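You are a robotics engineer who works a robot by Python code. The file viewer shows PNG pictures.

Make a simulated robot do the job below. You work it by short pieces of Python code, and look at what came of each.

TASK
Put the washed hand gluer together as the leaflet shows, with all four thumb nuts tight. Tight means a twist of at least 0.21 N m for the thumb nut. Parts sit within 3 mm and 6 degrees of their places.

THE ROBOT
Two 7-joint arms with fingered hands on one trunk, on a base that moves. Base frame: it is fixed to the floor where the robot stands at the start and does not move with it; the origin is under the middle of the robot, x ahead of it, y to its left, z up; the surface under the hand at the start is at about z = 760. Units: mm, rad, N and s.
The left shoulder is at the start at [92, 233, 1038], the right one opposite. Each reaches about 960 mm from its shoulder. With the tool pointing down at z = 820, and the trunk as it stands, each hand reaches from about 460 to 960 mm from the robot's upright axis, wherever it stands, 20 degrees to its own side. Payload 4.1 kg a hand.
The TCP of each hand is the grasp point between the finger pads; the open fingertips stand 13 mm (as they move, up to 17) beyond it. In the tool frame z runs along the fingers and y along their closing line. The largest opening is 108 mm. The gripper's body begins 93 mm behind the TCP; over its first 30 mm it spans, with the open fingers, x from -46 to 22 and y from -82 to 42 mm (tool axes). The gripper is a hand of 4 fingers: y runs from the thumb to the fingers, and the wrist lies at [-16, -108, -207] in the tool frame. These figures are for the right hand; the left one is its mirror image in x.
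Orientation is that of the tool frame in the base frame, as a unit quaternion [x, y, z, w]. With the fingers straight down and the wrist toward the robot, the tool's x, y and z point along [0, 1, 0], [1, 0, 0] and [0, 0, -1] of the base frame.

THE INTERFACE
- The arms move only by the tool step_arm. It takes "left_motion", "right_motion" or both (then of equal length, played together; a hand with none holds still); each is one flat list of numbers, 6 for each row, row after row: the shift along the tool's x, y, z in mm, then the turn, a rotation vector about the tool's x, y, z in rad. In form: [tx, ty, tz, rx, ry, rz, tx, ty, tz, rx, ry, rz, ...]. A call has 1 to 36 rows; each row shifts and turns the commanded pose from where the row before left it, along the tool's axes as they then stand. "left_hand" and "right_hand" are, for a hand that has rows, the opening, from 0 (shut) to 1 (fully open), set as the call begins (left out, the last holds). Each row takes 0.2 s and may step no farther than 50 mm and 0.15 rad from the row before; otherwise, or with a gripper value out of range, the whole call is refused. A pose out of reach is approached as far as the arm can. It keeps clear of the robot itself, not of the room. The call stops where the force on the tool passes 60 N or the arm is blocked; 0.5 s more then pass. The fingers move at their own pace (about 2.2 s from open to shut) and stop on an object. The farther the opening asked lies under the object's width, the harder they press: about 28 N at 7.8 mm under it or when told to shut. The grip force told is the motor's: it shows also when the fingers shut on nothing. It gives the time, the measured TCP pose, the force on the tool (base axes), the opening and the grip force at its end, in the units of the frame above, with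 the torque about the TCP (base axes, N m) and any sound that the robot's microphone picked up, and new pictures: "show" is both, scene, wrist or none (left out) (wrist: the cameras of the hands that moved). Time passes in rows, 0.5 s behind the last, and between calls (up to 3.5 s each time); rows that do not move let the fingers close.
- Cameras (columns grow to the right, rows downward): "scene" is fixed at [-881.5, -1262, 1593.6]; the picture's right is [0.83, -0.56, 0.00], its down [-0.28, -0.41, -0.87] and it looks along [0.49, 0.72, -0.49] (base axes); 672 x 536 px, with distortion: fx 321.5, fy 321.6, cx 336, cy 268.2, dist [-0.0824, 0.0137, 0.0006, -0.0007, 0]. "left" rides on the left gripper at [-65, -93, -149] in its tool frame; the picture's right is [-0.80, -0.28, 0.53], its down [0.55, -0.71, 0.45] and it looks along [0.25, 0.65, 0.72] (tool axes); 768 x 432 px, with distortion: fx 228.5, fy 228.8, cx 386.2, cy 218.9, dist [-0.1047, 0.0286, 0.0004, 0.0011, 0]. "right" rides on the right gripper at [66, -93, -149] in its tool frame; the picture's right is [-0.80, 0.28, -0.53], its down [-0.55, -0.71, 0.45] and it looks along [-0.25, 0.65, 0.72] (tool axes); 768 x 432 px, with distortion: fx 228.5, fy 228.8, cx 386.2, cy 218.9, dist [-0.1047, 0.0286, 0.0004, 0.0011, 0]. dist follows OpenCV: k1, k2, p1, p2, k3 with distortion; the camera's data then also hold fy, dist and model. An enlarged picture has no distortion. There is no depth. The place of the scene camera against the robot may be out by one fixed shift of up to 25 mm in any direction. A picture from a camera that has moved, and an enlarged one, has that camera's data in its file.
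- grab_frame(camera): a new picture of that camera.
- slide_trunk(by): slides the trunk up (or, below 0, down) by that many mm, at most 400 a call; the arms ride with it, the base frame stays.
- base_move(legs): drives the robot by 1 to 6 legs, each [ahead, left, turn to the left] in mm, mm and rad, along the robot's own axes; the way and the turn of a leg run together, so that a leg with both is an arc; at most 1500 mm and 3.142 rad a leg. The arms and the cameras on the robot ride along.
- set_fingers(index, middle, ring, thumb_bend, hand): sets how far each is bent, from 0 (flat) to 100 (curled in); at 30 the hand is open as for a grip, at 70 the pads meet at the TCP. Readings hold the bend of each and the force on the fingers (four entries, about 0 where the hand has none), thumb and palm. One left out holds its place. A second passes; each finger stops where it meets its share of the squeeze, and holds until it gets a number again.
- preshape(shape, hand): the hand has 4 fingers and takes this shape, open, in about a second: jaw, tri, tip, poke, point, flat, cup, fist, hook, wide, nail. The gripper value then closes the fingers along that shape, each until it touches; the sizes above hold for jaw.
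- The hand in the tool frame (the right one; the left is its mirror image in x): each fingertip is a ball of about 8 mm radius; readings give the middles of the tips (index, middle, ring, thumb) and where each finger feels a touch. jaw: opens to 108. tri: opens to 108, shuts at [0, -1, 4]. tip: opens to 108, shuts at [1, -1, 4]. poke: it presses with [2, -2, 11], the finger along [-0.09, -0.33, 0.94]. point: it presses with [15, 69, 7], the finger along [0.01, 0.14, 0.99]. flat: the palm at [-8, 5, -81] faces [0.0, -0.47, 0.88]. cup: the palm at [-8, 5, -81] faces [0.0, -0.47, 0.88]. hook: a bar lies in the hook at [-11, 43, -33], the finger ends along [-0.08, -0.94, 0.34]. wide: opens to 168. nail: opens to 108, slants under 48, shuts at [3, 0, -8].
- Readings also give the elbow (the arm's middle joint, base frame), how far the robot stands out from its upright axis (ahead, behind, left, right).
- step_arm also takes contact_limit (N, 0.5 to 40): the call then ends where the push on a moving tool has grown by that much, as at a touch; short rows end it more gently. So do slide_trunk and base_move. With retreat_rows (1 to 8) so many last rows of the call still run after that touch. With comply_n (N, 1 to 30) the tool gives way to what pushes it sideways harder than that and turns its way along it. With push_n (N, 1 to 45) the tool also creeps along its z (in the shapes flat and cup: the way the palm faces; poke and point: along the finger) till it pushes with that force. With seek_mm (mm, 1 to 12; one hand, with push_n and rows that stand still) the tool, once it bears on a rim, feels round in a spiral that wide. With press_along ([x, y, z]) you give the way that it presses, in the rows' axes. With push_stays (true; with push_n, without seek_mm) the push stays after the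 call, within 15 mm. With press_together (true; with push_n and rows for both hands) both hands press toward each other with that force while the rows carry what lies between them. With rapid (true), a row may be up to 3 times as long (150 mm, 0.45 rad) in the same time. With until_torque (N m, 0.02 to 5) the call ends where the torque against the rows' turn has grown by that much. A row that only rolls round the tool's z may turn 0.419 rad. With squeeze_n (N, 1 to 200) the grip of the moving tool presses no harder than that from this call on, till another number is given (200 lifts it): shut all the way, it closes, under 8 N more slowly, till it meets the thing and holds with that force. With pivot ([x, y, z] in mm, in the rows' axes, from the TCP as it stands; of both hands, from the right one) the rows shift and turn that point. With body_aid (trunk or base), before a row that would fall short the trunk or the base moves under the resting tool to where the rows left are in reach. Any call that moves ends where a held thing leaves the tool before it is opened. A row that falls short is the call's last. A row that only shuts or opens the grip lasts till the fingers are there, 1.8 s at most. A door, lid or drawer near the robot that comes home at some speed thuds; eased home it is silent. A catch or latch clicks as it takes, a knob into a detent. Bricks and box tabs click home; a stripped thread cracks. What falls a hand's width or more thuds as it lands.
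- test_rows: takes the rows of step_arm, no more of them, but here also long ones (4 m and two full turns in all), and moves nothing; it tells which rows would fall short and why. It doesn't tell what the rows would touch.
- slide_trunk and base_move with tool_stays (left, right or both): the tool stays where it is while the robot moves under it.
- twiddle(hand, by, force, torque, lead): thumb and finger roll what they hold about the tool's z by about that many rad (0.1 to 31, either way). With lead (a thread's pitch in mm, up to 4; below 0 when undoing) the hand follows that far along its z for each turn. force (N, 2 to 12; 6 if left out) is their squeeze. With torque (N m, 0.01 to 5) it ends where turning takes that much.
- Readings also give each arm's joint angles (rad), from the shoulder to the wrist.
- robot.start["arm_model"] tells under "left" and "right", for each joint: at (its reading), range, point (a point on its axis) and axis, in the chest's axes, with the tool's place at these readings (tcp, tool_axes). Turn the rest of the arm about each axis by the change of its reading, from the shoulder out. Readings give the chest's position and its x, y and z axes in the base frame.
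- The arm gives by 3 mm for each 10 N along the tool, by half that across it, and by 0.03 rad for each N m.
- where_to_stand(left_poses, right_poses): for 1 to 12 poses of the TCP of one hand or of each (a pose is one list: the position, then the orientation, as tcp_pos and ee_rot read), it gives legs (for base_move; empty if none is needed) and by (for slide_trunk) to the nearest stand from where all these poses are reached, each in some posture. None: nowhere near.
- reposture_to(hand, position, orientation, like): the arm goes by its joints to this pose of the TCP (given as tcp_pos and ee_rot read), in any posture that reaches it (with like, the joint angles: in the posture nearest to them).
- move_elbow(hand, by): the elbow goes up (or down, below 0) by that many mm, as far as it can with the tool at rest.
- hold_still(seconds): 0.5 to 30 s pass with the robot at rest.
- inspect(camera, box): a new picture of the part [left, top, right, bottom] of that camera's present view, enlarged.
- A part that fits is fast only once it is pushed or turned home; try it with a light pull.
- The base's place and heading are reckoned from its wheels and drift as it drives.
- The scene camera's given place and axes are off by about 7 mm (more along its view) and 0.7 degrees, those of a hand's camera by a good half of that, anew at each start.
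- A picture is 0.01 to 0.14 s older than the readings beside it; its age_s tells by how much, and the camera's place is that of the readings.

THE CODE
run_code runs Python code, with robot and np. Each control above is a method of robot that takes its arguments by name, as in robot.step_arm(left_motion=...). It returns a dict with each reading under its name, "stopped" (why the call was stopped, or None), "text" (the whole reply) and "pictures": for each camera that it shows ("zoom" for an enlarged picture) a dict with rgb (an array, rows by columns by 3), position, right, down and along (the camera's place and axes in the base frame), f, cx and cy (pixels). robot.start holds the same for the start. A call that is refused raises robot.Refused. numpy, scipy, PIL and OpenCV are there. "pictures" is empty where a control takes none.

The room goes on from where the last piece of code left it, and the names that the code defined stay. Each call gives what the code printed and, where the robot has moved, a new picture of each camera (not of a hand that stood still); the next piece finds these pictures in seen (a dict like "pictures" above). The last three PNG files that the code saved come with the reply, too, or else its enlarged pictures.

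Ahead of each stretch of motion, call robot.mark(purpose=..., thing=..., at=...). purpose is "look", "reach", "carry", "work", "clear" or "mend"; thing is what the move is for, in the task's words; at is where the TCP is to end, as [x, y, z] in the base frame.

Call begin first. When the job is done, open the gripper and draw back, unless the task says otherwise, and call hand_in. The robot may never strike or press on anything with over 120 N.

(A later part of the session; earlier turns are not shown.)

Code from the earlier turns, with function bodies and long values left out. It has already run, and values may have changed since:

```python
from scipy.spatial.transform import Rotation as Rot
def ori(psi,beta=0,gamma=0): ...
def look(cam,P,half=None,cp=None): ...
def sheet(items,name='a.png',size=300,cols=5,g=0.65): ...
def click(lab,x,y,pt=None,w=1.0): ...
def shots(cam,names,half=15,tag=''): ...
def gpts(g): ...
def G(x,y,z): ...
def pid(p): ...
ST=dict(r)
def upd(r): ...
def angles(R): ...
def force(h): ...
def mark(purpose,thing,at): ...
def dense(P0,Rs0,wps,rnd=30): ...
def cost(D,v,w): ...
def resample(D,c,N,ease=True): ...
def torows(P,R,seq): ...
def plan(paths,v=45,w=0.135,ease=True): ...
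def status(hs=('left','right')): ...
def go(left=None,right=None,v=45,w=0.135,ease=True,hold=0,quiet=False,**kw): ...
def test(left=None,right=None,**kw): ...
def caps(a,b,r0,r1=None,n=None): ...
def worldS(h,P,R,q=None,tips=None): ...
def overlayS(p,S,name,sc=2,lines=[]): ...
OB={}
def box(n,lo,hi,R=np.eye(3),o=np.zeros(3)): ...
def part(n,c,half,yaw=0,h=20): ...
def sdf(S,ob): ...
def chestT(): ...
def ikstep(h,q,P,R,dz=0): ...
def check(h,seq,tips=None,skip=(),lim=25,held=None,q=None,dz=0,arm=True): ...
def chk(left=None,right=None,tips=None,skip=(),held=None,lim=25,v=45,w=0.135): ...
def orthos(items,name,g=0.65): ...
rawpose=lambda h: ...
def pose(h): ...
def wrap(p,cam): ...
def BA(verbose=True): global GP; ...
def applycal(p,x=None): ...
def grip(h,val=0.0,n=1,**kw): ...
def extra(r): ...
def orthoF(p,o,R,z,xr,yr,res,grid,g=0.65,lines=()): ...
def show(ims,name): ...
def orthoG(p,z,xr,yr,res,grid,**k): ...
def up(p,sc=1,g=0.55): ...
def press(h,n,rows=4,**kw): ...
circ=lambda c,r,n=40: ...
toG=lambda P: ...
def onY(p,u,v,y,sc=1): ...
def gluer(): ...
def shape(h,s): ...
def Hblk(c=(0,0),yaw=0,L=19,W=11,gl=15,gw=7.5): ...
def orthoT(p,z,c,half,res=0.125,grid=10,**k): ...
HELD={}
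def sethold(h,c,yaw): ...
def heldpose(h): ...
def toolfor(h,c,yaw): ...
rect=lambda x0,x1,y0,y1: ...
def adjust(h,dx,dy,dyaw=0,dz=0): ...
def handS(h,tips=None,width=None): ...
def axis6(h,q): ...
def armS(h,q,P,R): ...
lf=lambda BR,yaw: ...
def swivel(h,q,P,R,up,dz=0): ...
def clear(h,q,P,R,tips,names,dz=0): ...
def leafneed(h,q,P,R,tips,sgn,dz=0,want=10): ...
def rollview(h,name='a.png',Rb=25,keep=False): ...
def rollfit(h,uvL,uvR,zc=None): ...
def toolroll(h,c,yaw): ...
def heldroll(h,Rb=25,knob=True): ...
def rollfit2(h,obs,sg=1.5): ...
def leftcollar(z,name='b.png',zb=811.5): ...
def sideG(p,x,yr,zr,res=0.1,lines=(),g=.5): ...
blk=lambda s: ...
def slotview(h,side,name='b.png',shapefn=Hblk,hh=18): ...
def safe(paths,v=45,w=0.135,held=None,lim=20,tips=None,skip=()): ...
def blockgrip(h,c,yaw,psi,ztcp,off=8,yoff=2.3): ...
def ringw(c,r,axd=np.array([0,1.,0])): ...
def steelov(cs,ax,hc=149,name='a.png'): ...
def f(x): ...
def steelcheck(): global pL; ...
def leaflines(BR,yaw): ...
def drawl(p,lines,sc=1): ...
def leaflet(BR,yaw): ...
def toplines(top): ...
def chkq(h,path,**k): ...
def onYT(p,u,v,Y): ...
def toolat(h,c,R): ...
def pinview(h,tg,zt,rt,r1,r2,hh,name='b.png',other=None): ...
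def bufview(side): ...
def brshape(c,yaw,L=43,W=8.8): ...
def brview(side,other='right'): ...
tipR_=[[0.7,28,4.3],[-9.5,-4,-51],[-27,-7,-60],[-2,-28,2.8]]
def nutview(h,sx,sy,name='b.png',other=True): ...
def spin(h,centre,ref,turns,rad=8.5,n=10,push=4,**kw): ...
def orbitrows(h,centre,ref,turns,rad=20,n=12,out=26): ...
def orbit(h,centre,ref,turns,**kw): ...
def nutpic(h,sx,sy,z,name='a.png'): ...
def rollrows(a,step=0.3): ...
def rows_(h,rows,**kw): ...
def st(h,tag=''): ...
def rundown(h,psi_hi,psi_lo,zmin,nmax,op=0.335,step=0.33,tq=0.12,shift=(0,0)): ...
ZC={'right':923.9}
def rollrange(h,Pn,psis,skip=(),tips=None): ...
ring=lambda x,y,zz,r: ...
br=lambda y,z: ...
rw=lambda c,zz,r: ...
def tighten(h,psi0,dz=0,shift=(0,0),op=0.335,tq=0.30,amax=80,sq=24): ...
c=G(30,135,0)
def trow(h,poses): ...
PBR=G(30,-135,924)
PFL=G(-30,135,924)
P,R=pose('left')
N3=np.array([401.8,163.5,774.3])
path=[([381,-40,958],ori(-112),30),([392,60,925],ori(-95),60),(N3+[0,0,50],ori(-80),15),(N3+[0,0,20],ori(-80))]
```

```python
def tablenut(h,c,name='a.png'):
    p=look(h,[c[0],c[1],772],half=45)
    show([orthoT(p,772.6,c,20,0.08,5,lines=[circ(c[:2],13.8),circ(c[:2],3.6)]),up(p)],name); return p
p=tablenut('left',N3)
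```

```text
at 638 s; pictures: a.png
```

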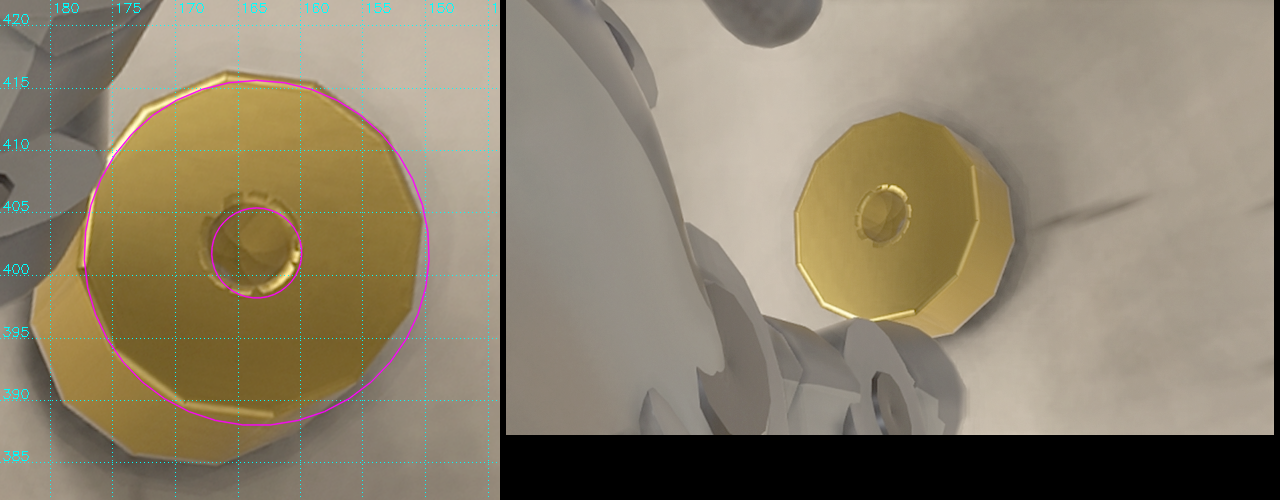

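View /workdir/runs/start0/a.png

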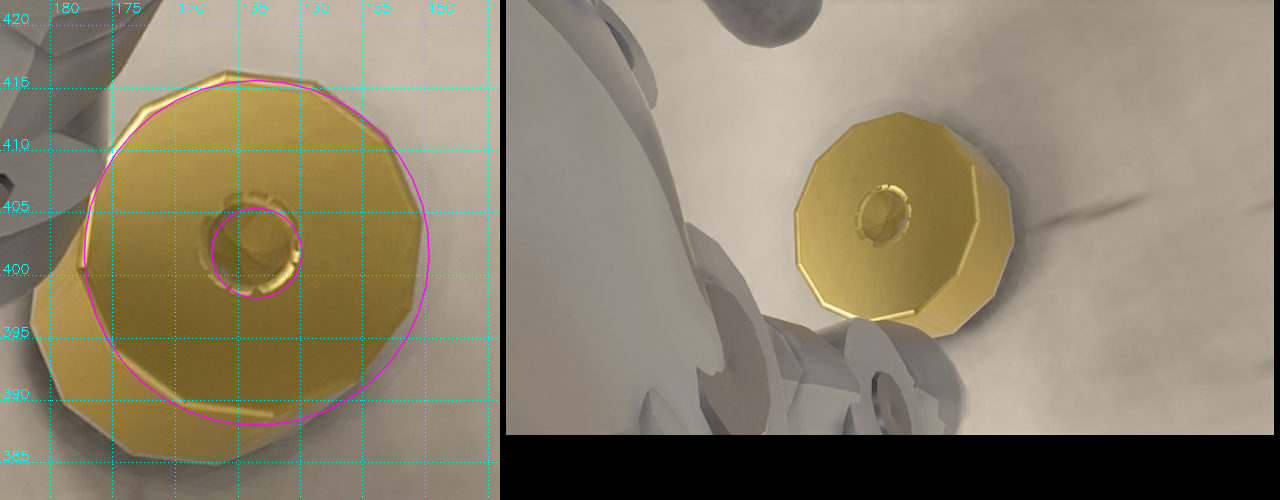

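```python
N3=np.array([402.4,164.0,774.3]); Rn=ori(-67)
# the middle between the tips lies a little off the TCP
off=Rn@np.array([0.4,-0.5,0])
go(left=[(N3-off+[0,0,6],Rn),(N3-off,Rn)],v=6,contact_limit=4)
grip('left',0.0,n=5,squeeze_n=8)
P,R=pose('left'); p=tablenut('left',N3)
```

```text
left P [402.08 163.59 774.49] ang [-66.77  -0.01  -0.12] F [ 0.01  0.76 -0.2 ] M [-0.02 -0.01  0.  ] w 40.6 grip 0.1 ff [0.0, 0.1, 0.0, 0.0, 0.0, 0.0]  
   q [ 1.12  1.49 -1.6   1.71  2.37 -0.63 -1.25] elbow [ 104.  308. 1196.] chest z 1154.7
left P [402.05 163.57 774.41] ang [-66.84   0.    -0.13] F [ 0.48 -0.89  0.2 ] M [-0.02 -0.01  0.03] w 22.9 grip 7.6 ff [6.5, 0.0, 0.0, 0.0, 6.5, 0.0] [[-0.3, 13.4, 3.8], None, None, [0.6, -13.0, 3.0]] 
   q [ 1.12  1.49 -1.6   1.71  2.37 -0.63 -1.25] elbow [ 104.  308. 1196.] chest z 1154.7
   tips [[-0.8, 19.5, 4.3], [8.8, -4.1, -60.9], [27.4, -5.2, -70.8], [0.9, -19.2, 3.1]]
at 641 s; pictures: scene, left, a.png
```

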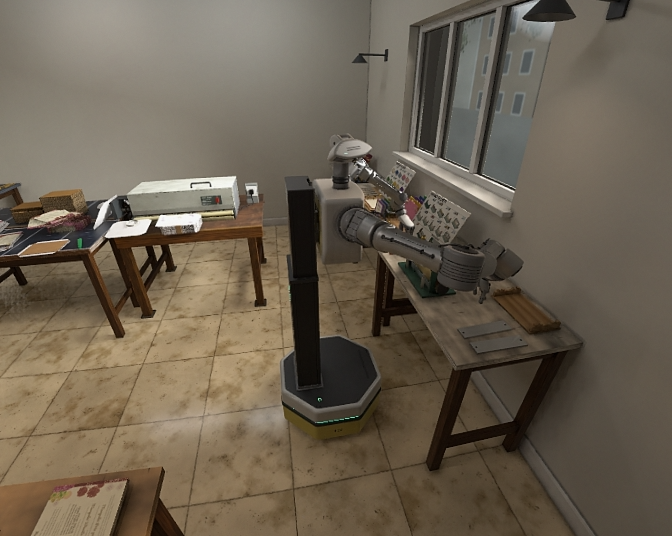

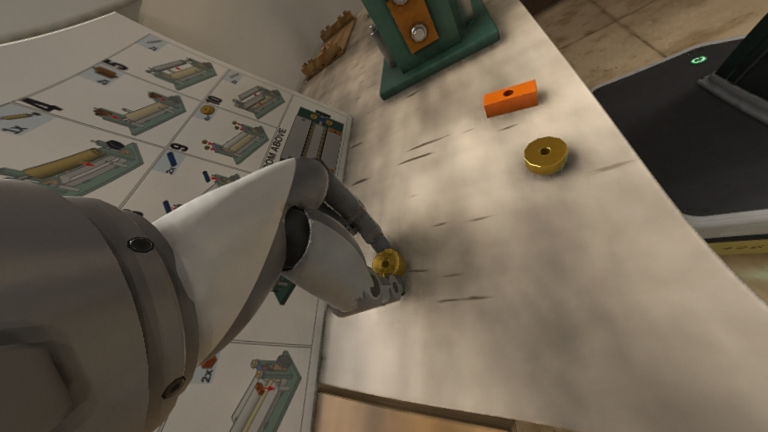

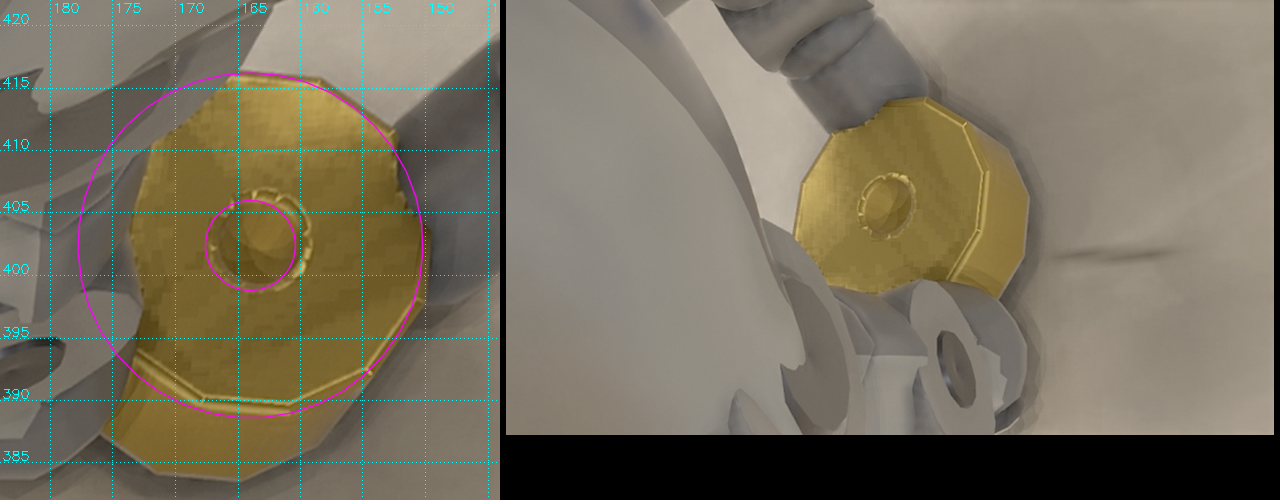

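```python
sethold('left',[402.8,163.2,772.6],0); OB.pop('nut3',None)
P,R=pose('left')
Pt,Rt=toolat('left',G(30,-135,936),ori(-25))
path=[(P+[0,0,25],R,10),([392,90,900],ori(-62),60),([380,-60,985],ori(-55),70),([375,-330,975],ori(-30),40),(Pt+[0,0,12],Rt,6),(Pt,Rt)]
mark('carry','thumb nut',Pt+[0,0,-11])
if safe({'left':path},held=[[0,0,8,14]],v=40):
    go(left=path,v=40,hold=1)
    p=nutview('left',1,-1,'a.png')
```

```text
held at [0.54 0.63 1.81]
left rows 19 ik err 0.2 end q [ 1.59  0.52 -1.56  2.16  0.82 -1.32  1.71] 
   near: {'table': (5.8, 0, (0, 0, 8)), 'studBR': (-1.7, 18, (0, 0, 8)), 'postBR': (18.8, 18, (0, 0, 8)), 'bridgeR': (9.3, 18, (0, 0, 8))}
left P [ 371.43 -393.72  938.11] ang [-25.38   0.01  -0.25] F [ 0.26 -0.11 -0.3 ] M [0.02 0.01 0.04] w 24.1 grip 8.5 ff [6.6, 0.0, 0.0, 0.0, 6.6, 0.0] [[-0.3, 13.3, 3.8], None, None, [-0.4, -12.2, 2.5]] 
   q [ 1.61  0.52 -1.6   2.18  0.79 -1.3   1.75] elbow [ 330.   -0. 1215.] chest z 1163.6
left held in G [  27.92 -135.86  936.31] tilt [-0.12  0.05]
at 647 s; pictures: scene, left
```

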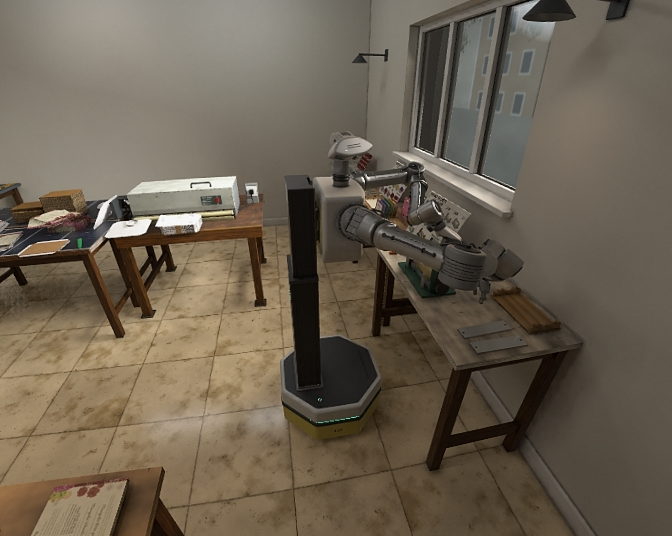

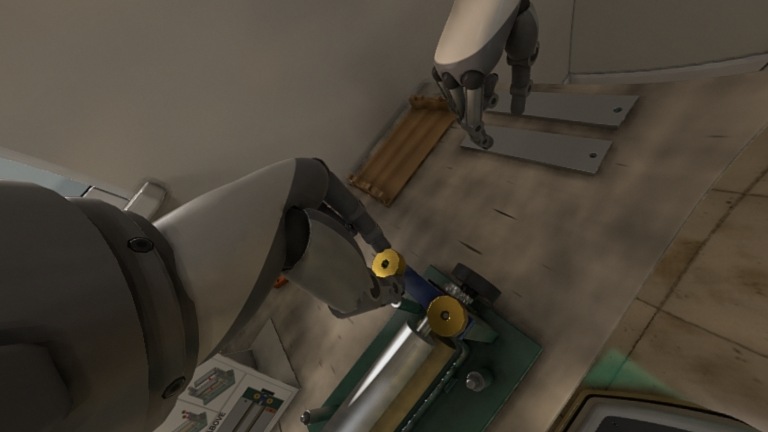

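View /workdir/runs/start0/a.png

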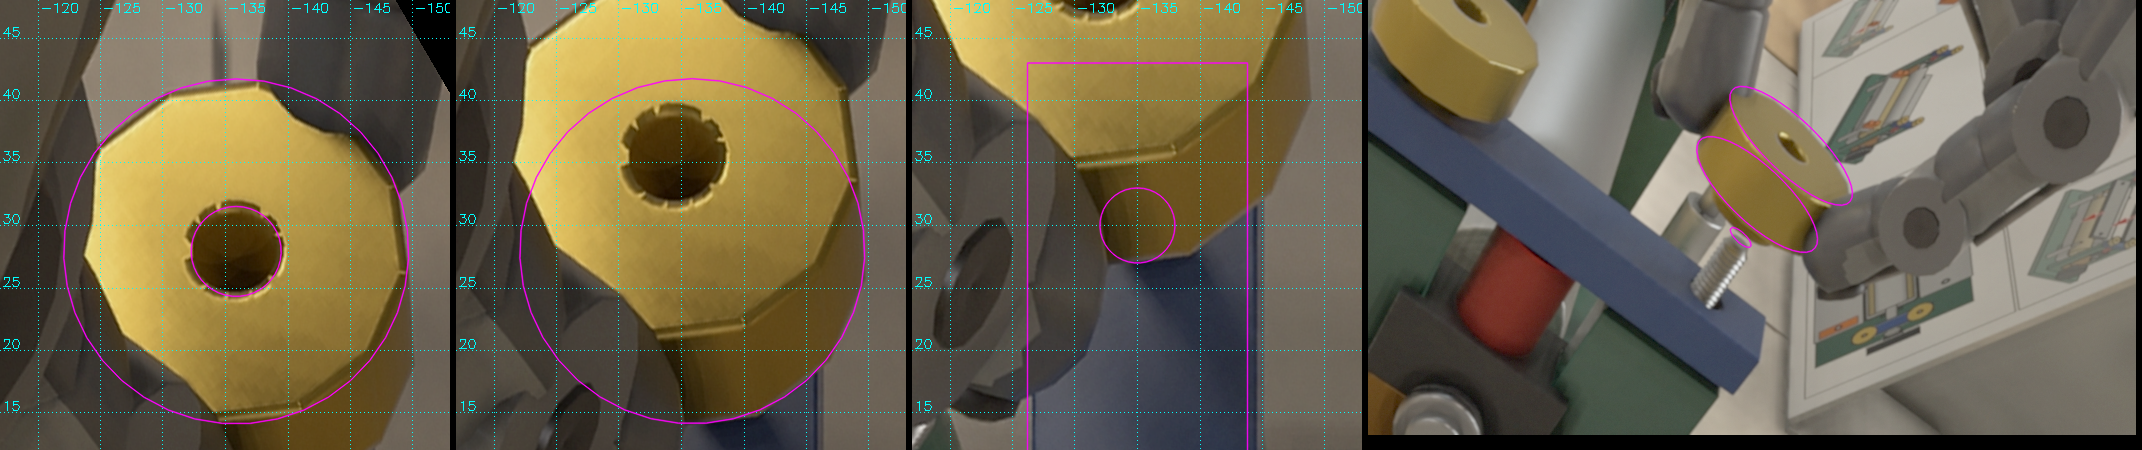

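```python
p=look('left',G(-30,-135,918),half=30)
show([orthoG(p,920.7,(-48,-12),(-153,-117),0.08,5,g=.8,lines=[circ((-30,-135),13.8),circ((-30,-135),3.6)]),up(p)],'a.png')
```

```text
at 647 s; pictures: a.png
```

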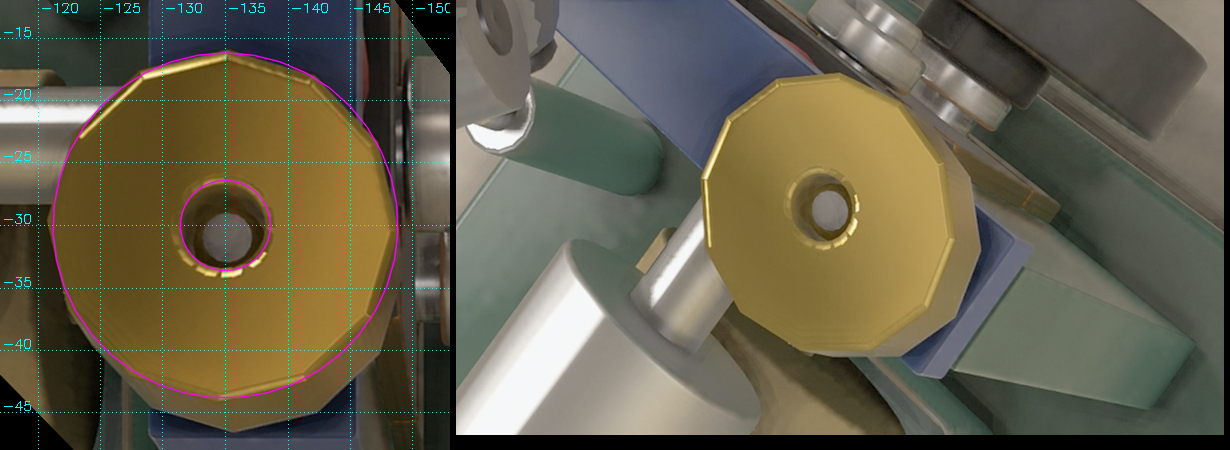

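View /workdir/runs/start0/a.png

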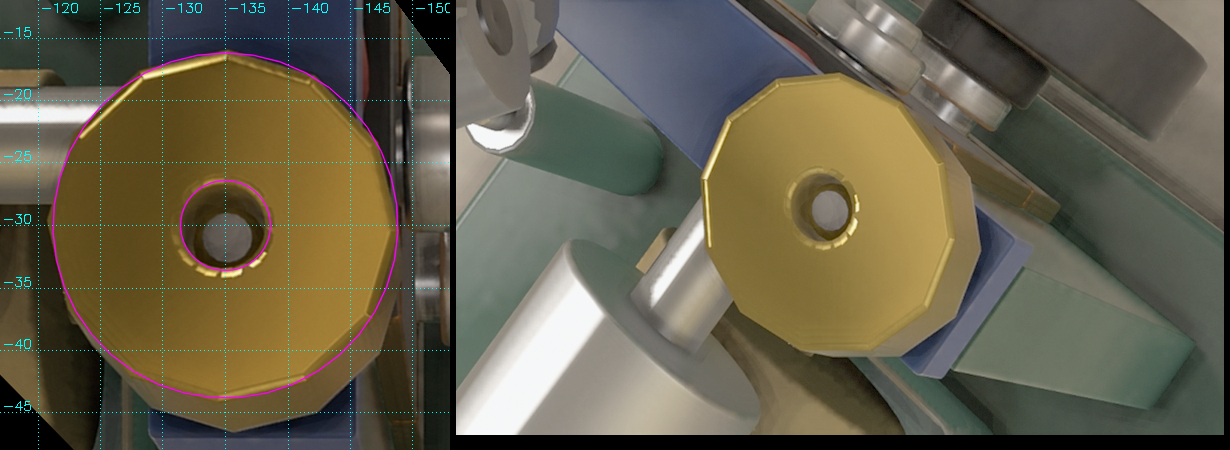

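```python
Pa,Ra=adjust('left',1.9,0.6)
go(left=[(Pa+[0,0,-2],Ra),(Pa+[0,0,-12],Ra)],v=1.8,contact_limit=2.5); st('left')
p=nutview('left',1,-1,'a.png')
```

```text
STOPPED stopped in row 9 (left hand): the force on the tool changed by as much as was asked; the commanded pose now lies on the row's line, as far along as the tool got
  >> stopped in row 9 (left hand): the force on the tool changed by as much as was asked; the commanded pose now lies on the row's line, as far along as the tool got
left P [ 374.98 -392.53  926.8 ] ang [-25.41   0.01  -0.23] F [-0.32 -0.78 -1.4 ] M [-0.    0.01  0.03] w 23.3 grip 7.8 ff [6.8, 0.0, 0.1, 0.0, 6.5, 0.0] [[0.1, 12.8, 4.5], None, None, [-0.3, -13.6, 2.8]] 
   q [ 1.59  0.52 -1.62  2.17  0.76 -1.29  1.74] elbow [ 331.    2. 1205.] chest z 1163.6
 t 649.1 G [  29.5 -134.9  926.5] ang [-25.3   0.   -0.3] F [-0.6, -0.6, -1.4] M [0.0, 0.01, 0.03] w 23.3 g 7.8 stopped in row 9 (left hand): the force on the tool changed by as much as was asked; the commanded pose now lies on the row's line, as far along as the tool got 
left held in G [  31.46 -134.66  924.99] tilt [-0.1   0.04]
at 649 s; pictures: scene, left
```

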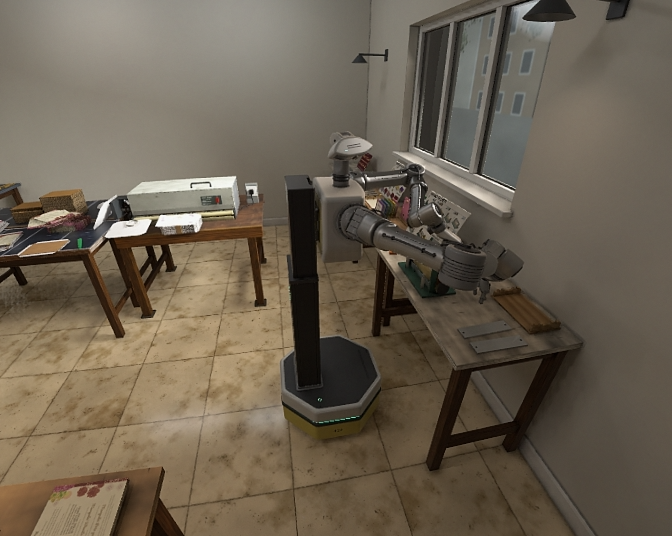

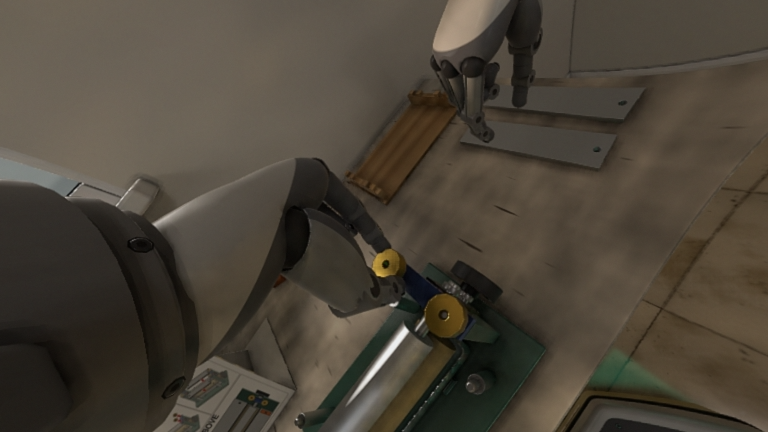

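View /workdir/runs/start0/a.png

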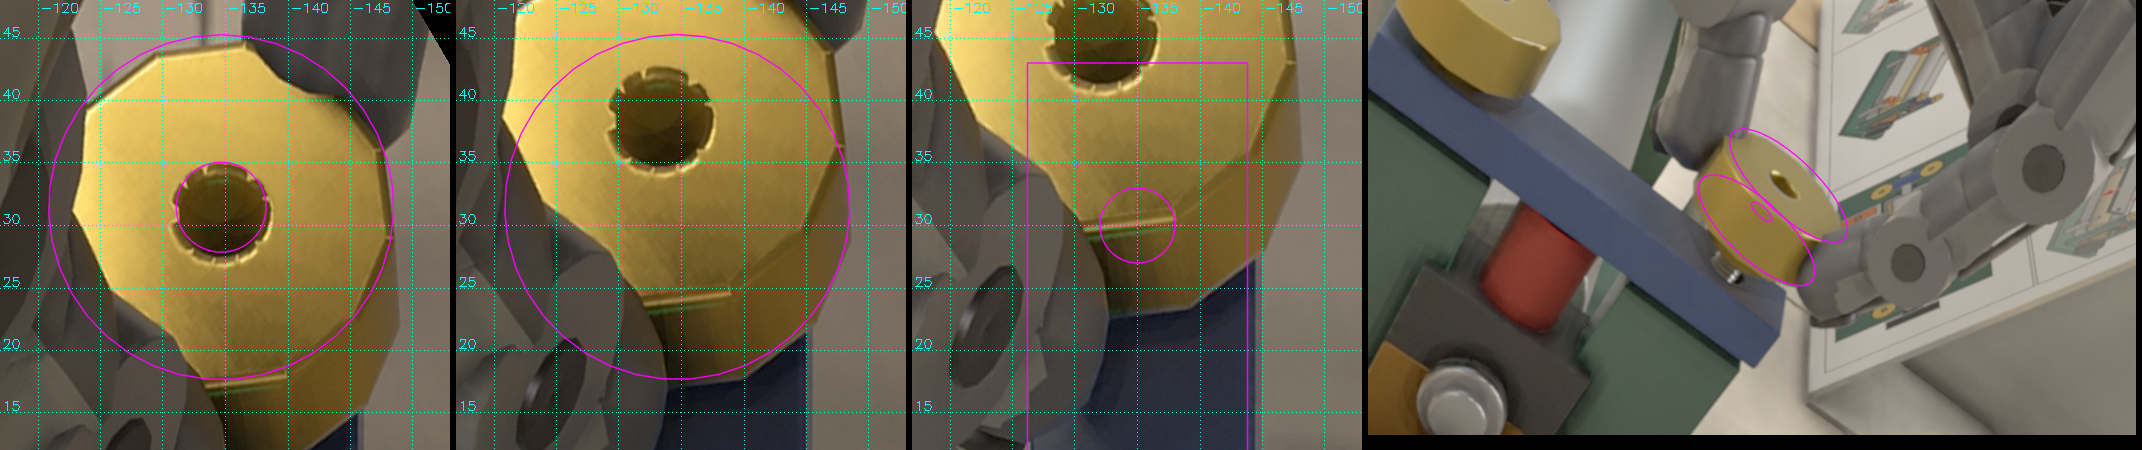

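```python
P,R=pose('left')
txt=chkq('left',[(P+[0,0,-4],ori(-60)),(P+[0,0,-4],ori(-130)),(P+[0,0,-4],ori(-198))],tips=tipR_,lim=25,skip=('studBR',)); print(txt)
rows=[[0.]*6]*2+rollrows(np.radians(170),0.27)
t=robot.test_rows(left_motion=[float(x) for x in np.ravel(rows)])['text']; print(t[:100])
if t.startswith('every') and 'other arm' not in txt:
    mark('work','thumb nut',P+[0,0,-4.5])
    r=rows_('left',rows,push_n=2.5,until_torque=0.12,pivot=[0.3,0.3,0]); extra(r); st('left')
    pa,po=nutpic('left',1,-1,924.7)
```

```text
left rows 25 ik err 0.3 end q [ 1.6   0.15 -1.31  1.22  2.15 -1.83 -2.02]     near: {'postBR': (14.5, 17, (-1, 28, 6)), 'bufR': (11.5, 24, (-1, 28, 6)), 'bridgeR': (2.0, 23, (-1, 28, 6)), 'nutFR': (7.0, 20, (-2, 33, -8)), 'postFR': (18.5, 21, (-1, 28, 6)), 'studFR': (18.2, 20, (-2, 33, -8))} 
every row is in reach
left fingertips at the last pose, as now bent (base frame): [[182.0, -495.0, 9
 t 652.4 G [  31.5 -134.4  924.3] ang [165.2   0.1  -0.2] F [-1.2, 0.7, 1.5] M [0.03, 0.0, 0.03] w 23.1 g 8.1
at 652 s; pictures: scene, left, a.png
```

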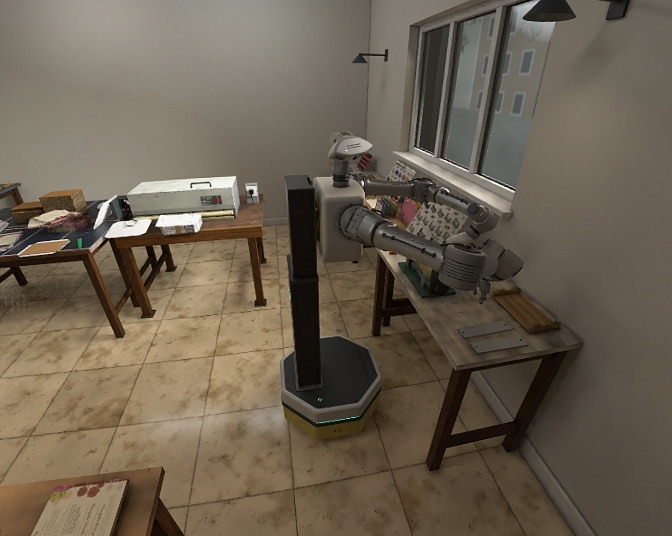

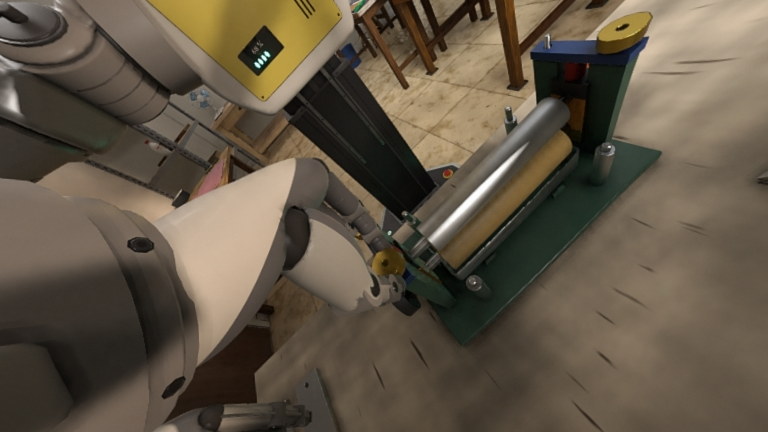

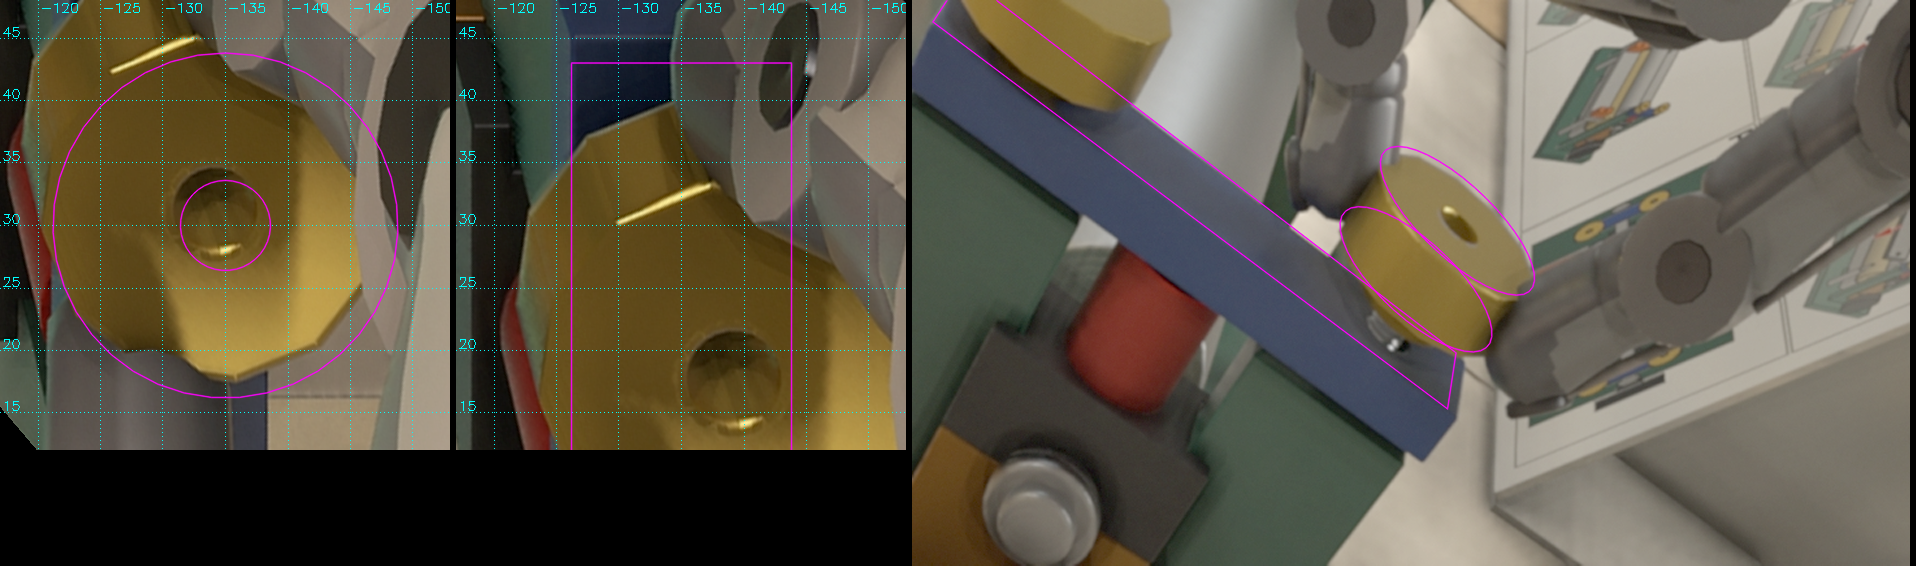

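```python
ZC['left']=924.3
res=rundown('left',-22,-195,921.8,4,shift=(-0.6,-0.3)); print(res)
pa,po=nutpic('left',1,-1,922.4)
```

```text
0 t 660.1 G [  29.4 -135.3  924.2] ang [164.7   0.5  -0.1] F [-0.8, 1.2, 0.0] M [0.01, 0.0, 0.01] w 21.3 g 10.3  
1 t 668.4 G [  29.8 -136.4  922.9] ang [165.1   0.5  -0.3] F [-1.3, 1.1, -0.8] M [-0.03, 0.03, 0.03] w 21.8 g 9.9  
2 t 676.8 G [  30.3 -135.7  922.7] ang [165.    0.6   0.1] F [-2.9, -0.1, 0.0] M [0.04, 0.06, 0.06] w 22.1 g 9.9  
3 t 684.9 G [  29.  -136.1  922.2] ang [165.1   0.4  -0. ] F [-0.3, 2.4, 0.7] M [0.01, 0.04, 0.01] w 21.5 g 10.7  
False
at 685 s; pictures: scene, left, a.png
```

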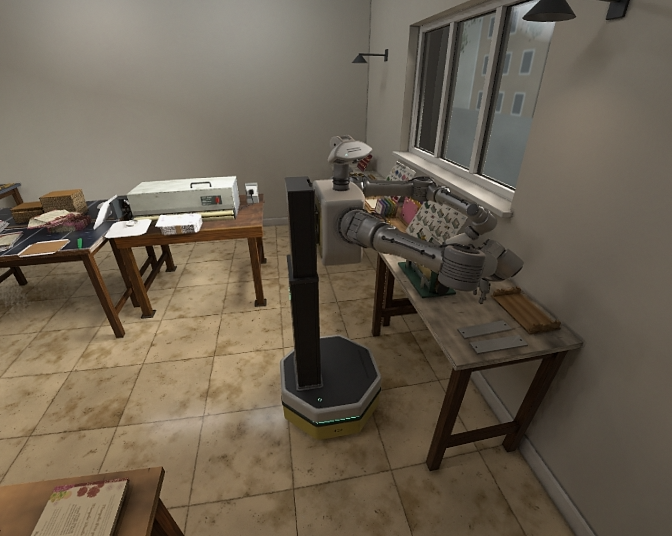

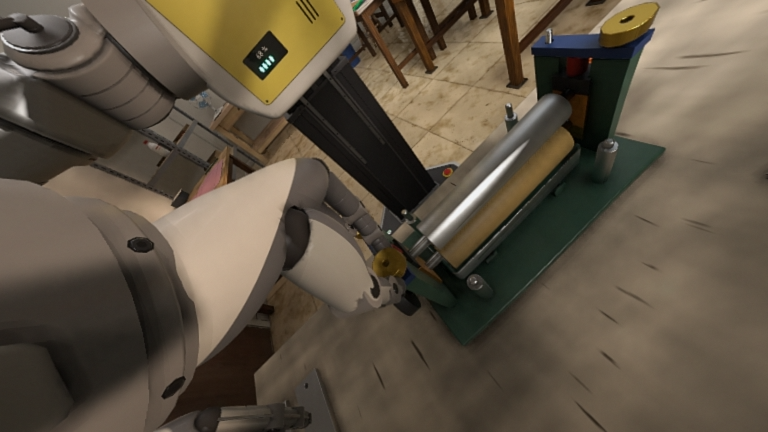

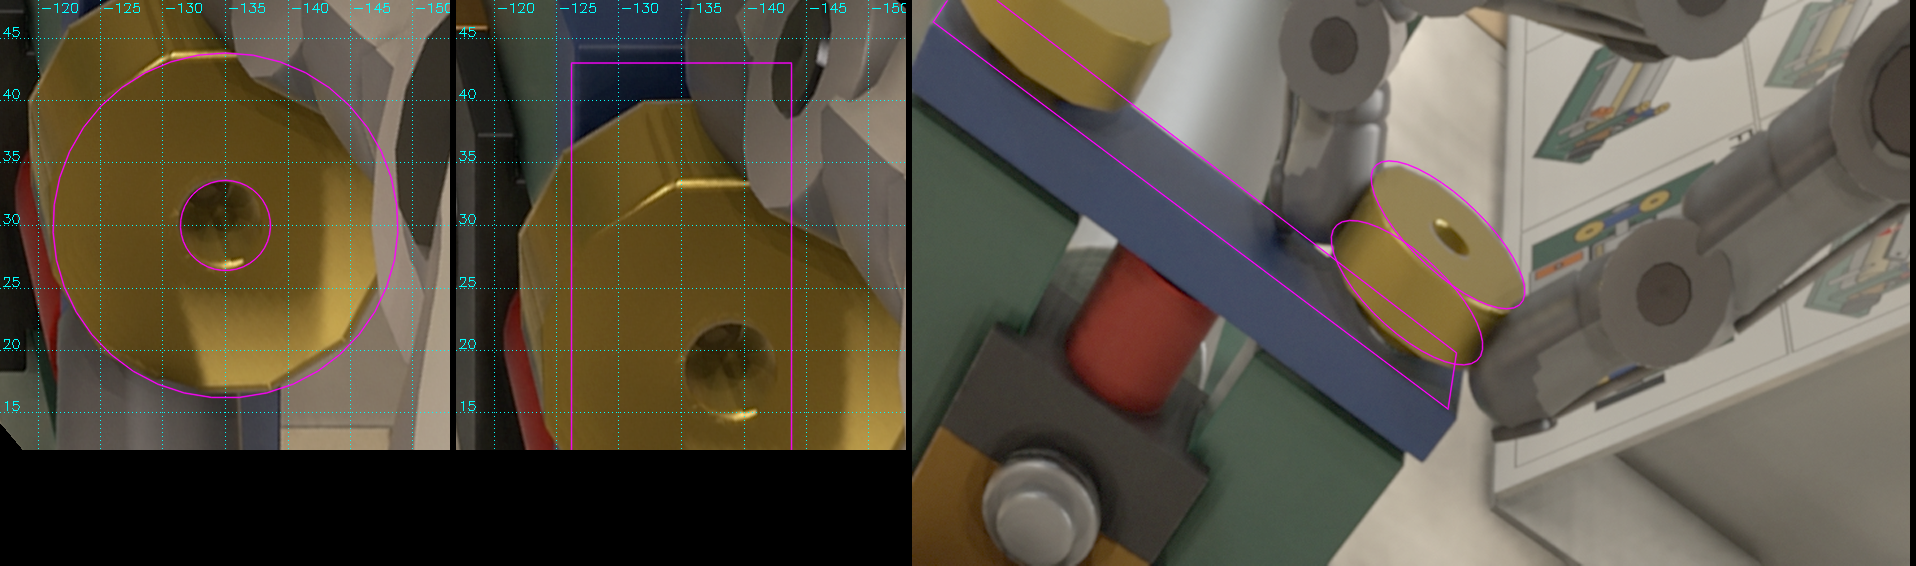

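```python
res=rundown('left',-22,-195,922.3,6,shift=(0.3,0.6)); print(res)
pa,po=nutpic('left',1,-1,920.8)
```

```text
0 t 693.7 G [  29.5 -136.1  920.9] ang [165.    0.5  -0.1] F [-1.4, 1.7, 0.1] M [0.02, -0.02, 0.03] w 22.8 g 8.6  
1 t 702.1 G [  29.9 -135.2  922.4] ang [165.   -0.1  -0.1] F [-0.9, 0.4, 0.5] M [0.03, 0.05, 0.02] w 22.2 g 4.9  
2 t 710.9 G [  29.9 -135.2  922.3] ang [164.8   0.1  -0.2] F [-2.0, -0.2, -0.3] M [0.0, 0.01, 0.02] w 23.6 g 7.9  
  >> stopped in row 13 (left hand): the torque grew by the amount asked; the commanded pose is now the measured one
3 t 718.9 G [  27.8 -135.9  921.8] ang [-157.7    0.9   -1.1] F [0.2, -2.8, -0.5] M [-0.03, 0.0, -0.01] w 21.7 g 10.7 stopped in row 13 (left hand): the torque grew by the amount asked; the commanded pose is now the measured one 
True
at 719 s; pictures: scene, left, a.png
```

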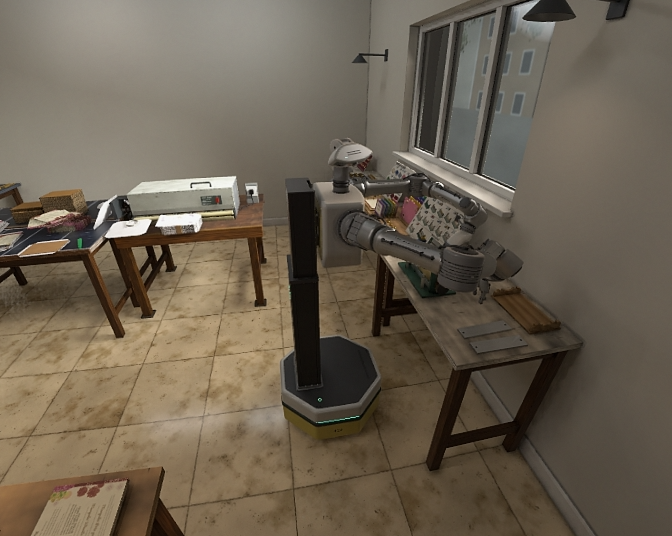

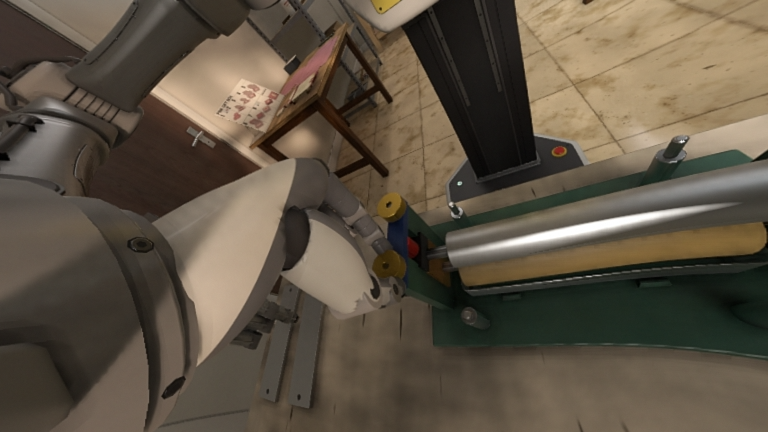

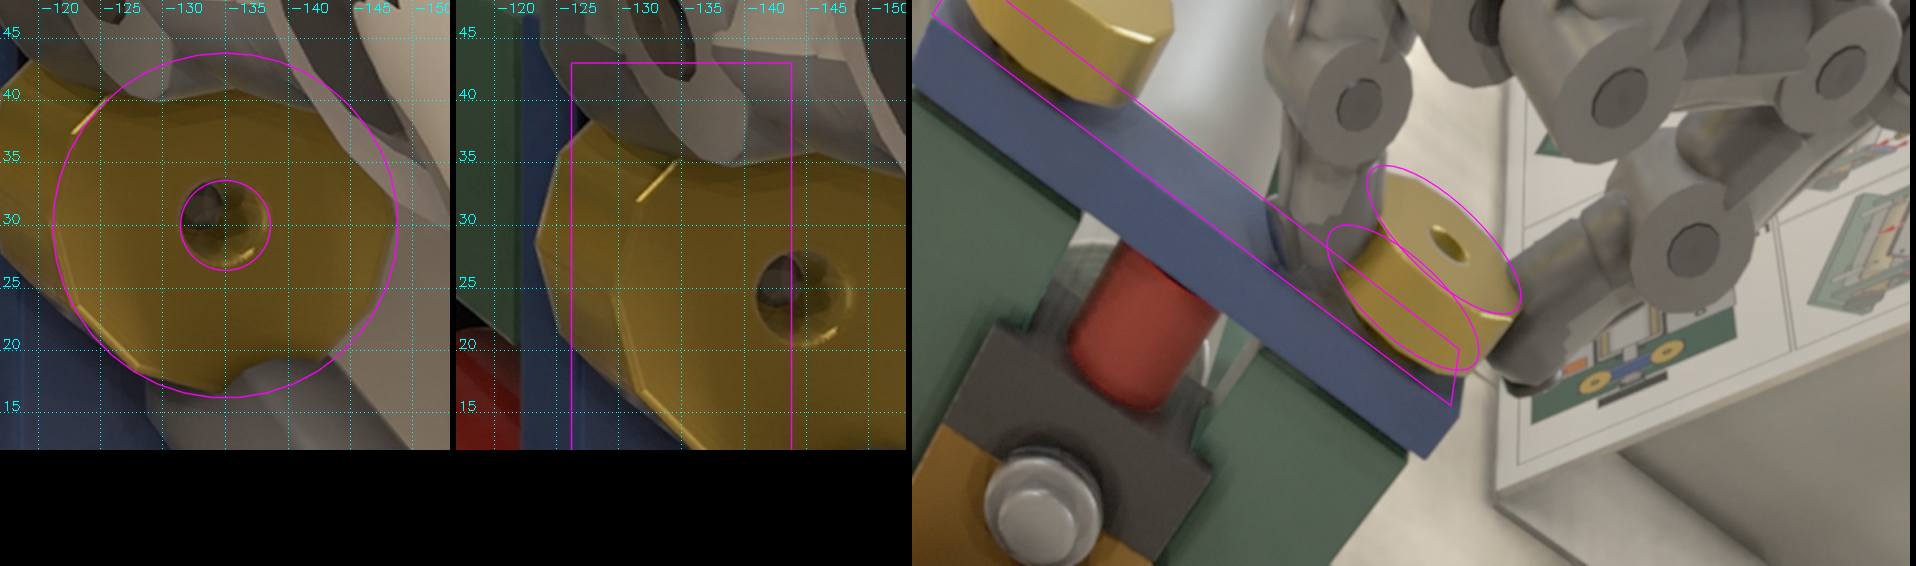

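```python
print(toG(pose('left')[0]),toG(rawpose('left')[0]))
Pg=toG(pose('left')[0]); sh=np.clip(np.array([30.2,-135.0])-Pg[:2],-1.5,1.5); print(sh)
tighten('left',-52,dz=-0.7,shift=sh,tq=0.31,amax=88)
pa,po=nutpic('left',1,-1,920.6)
```

```text
[  28.83 -134.94  921.64] [  27.81 -135.91  921.8 ]
[ 1.37 -0.06]
grip t 724.4 G [  30.9 -135.6  920.2] ang [-52.2  -0.9  -0.7] F [1.2, -2.0, 0.5] M [0.03, -0.01, -0.12] w 21.6 g 24.3  
  >> stopped in row 14 (left hand): the torque grew by the amount asked; the commanded pose is now the measured one
turn t 729.0 G [  31.2 -135.4  920.4] ang [-103.2   -0.    -1. ] F [0.3, -2.4, 0.7] M [-0.05, 0.0, 0.25] w 20.6 g 23.5 stopped in row 14 (left hand): the torque grew by the amount asked; the commanded pose is now the measured one 
[[-0.4, 16.6, 3.6], [8.8, -3.0, -62.5], [27.6, -4.8, -71.0], [1.7, -17.9, 2.8]]
at 729 s; pictures: scene, left, a.png
```

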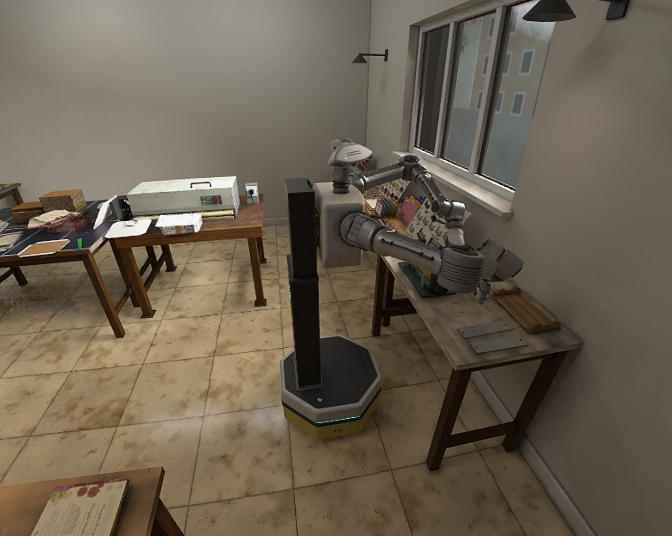

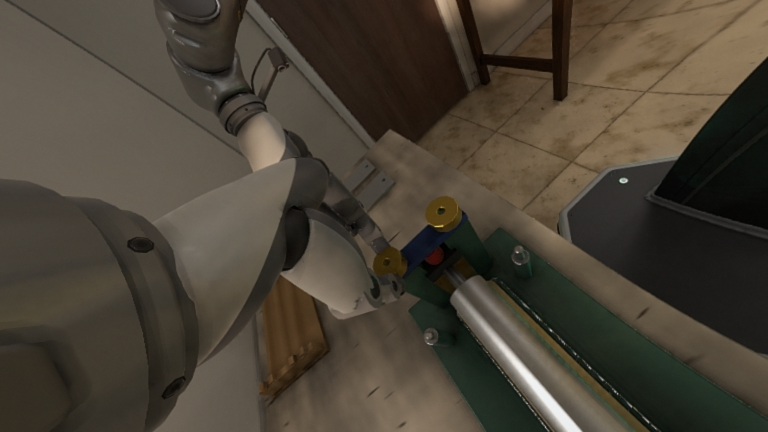

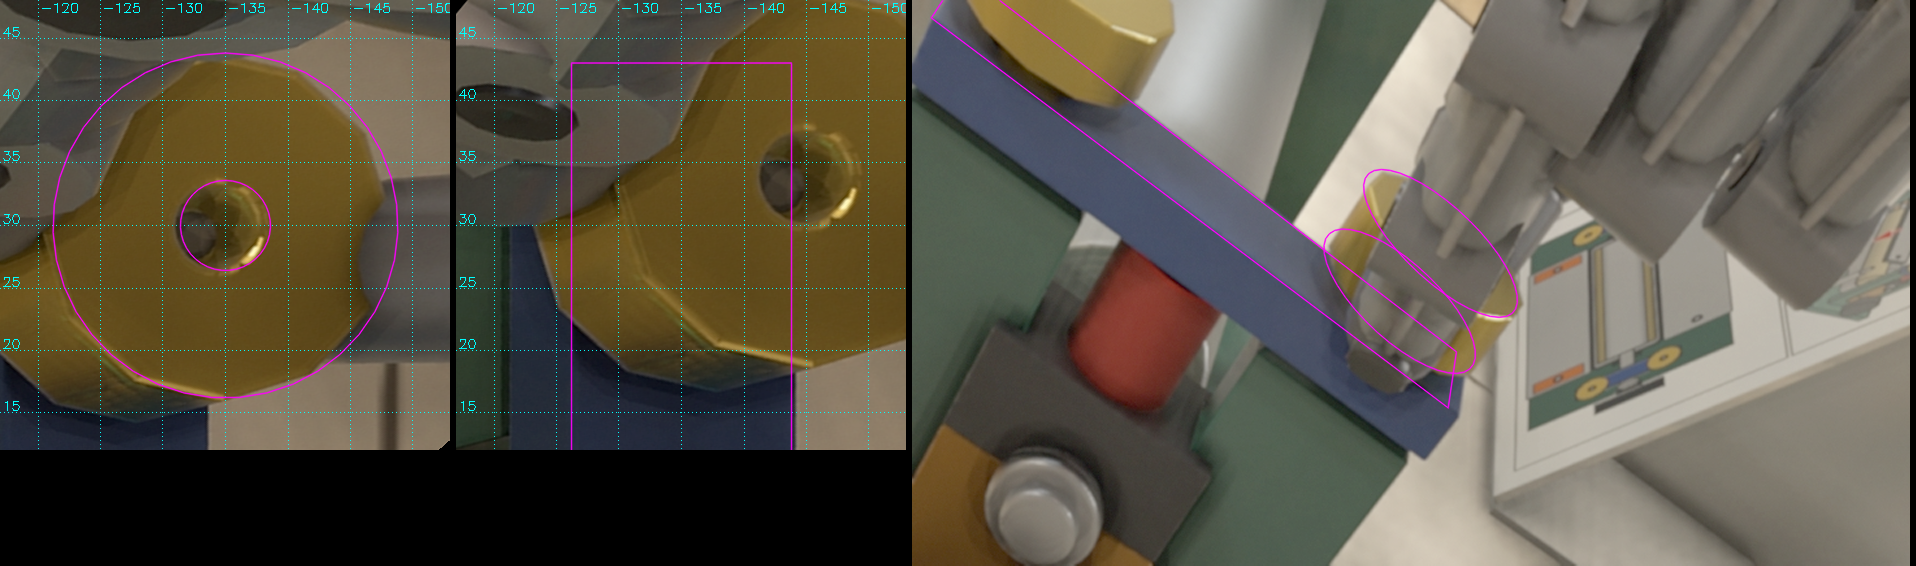

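```python
r=rows_('left',[[0,0,0,0,0,0.06]]*6+[[0.]*6]*2,until_torque=0.14); extra(r); st('left'); print(ST['left_fingertips'])
```

```text
t 731.9 G [  33.9 -137.5  920.4] ang [-124.2    0.4   -1.1] F [3.4, -9.4, 0.3] M [-0.03, -0.02, 0.14] w 21.1 g 24.0  
[[-0.4, 16.6, 3.6], [8.8, -3.0, -62.5], [27.6, -4.8, -71.0], [0.3, -18.4, 2.0]]
at 732 s; pictures: scene, left
```

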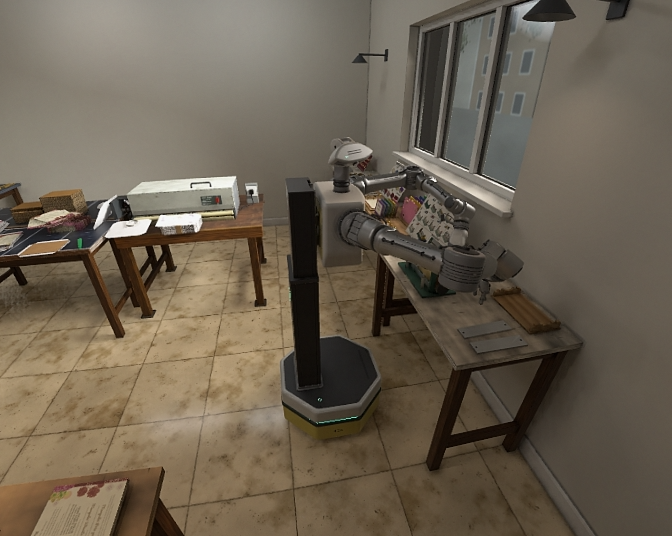

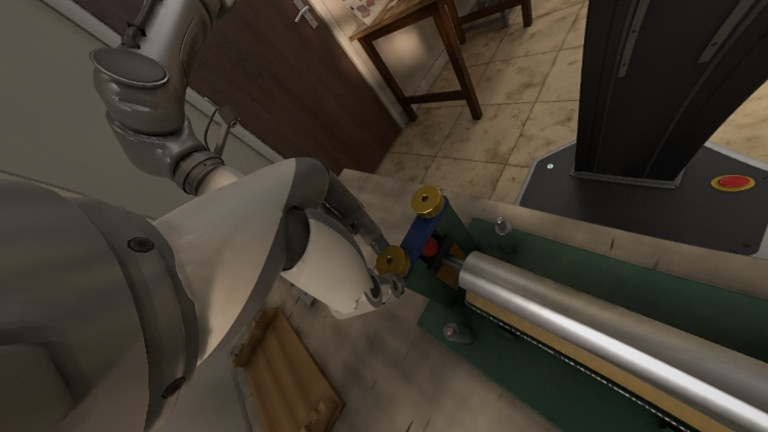

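```python
pa,po=nutpic('left',1,-1,920.6); print(ST['left_touch'], toG(pose('left')[0]))
```

```text
[[-1.7, 13.3, 3.2], None, None, [-1.7, -12.5, 1.1]] [  34.05 -137.31  920.72]
at 732 s; pictures: a.png
```

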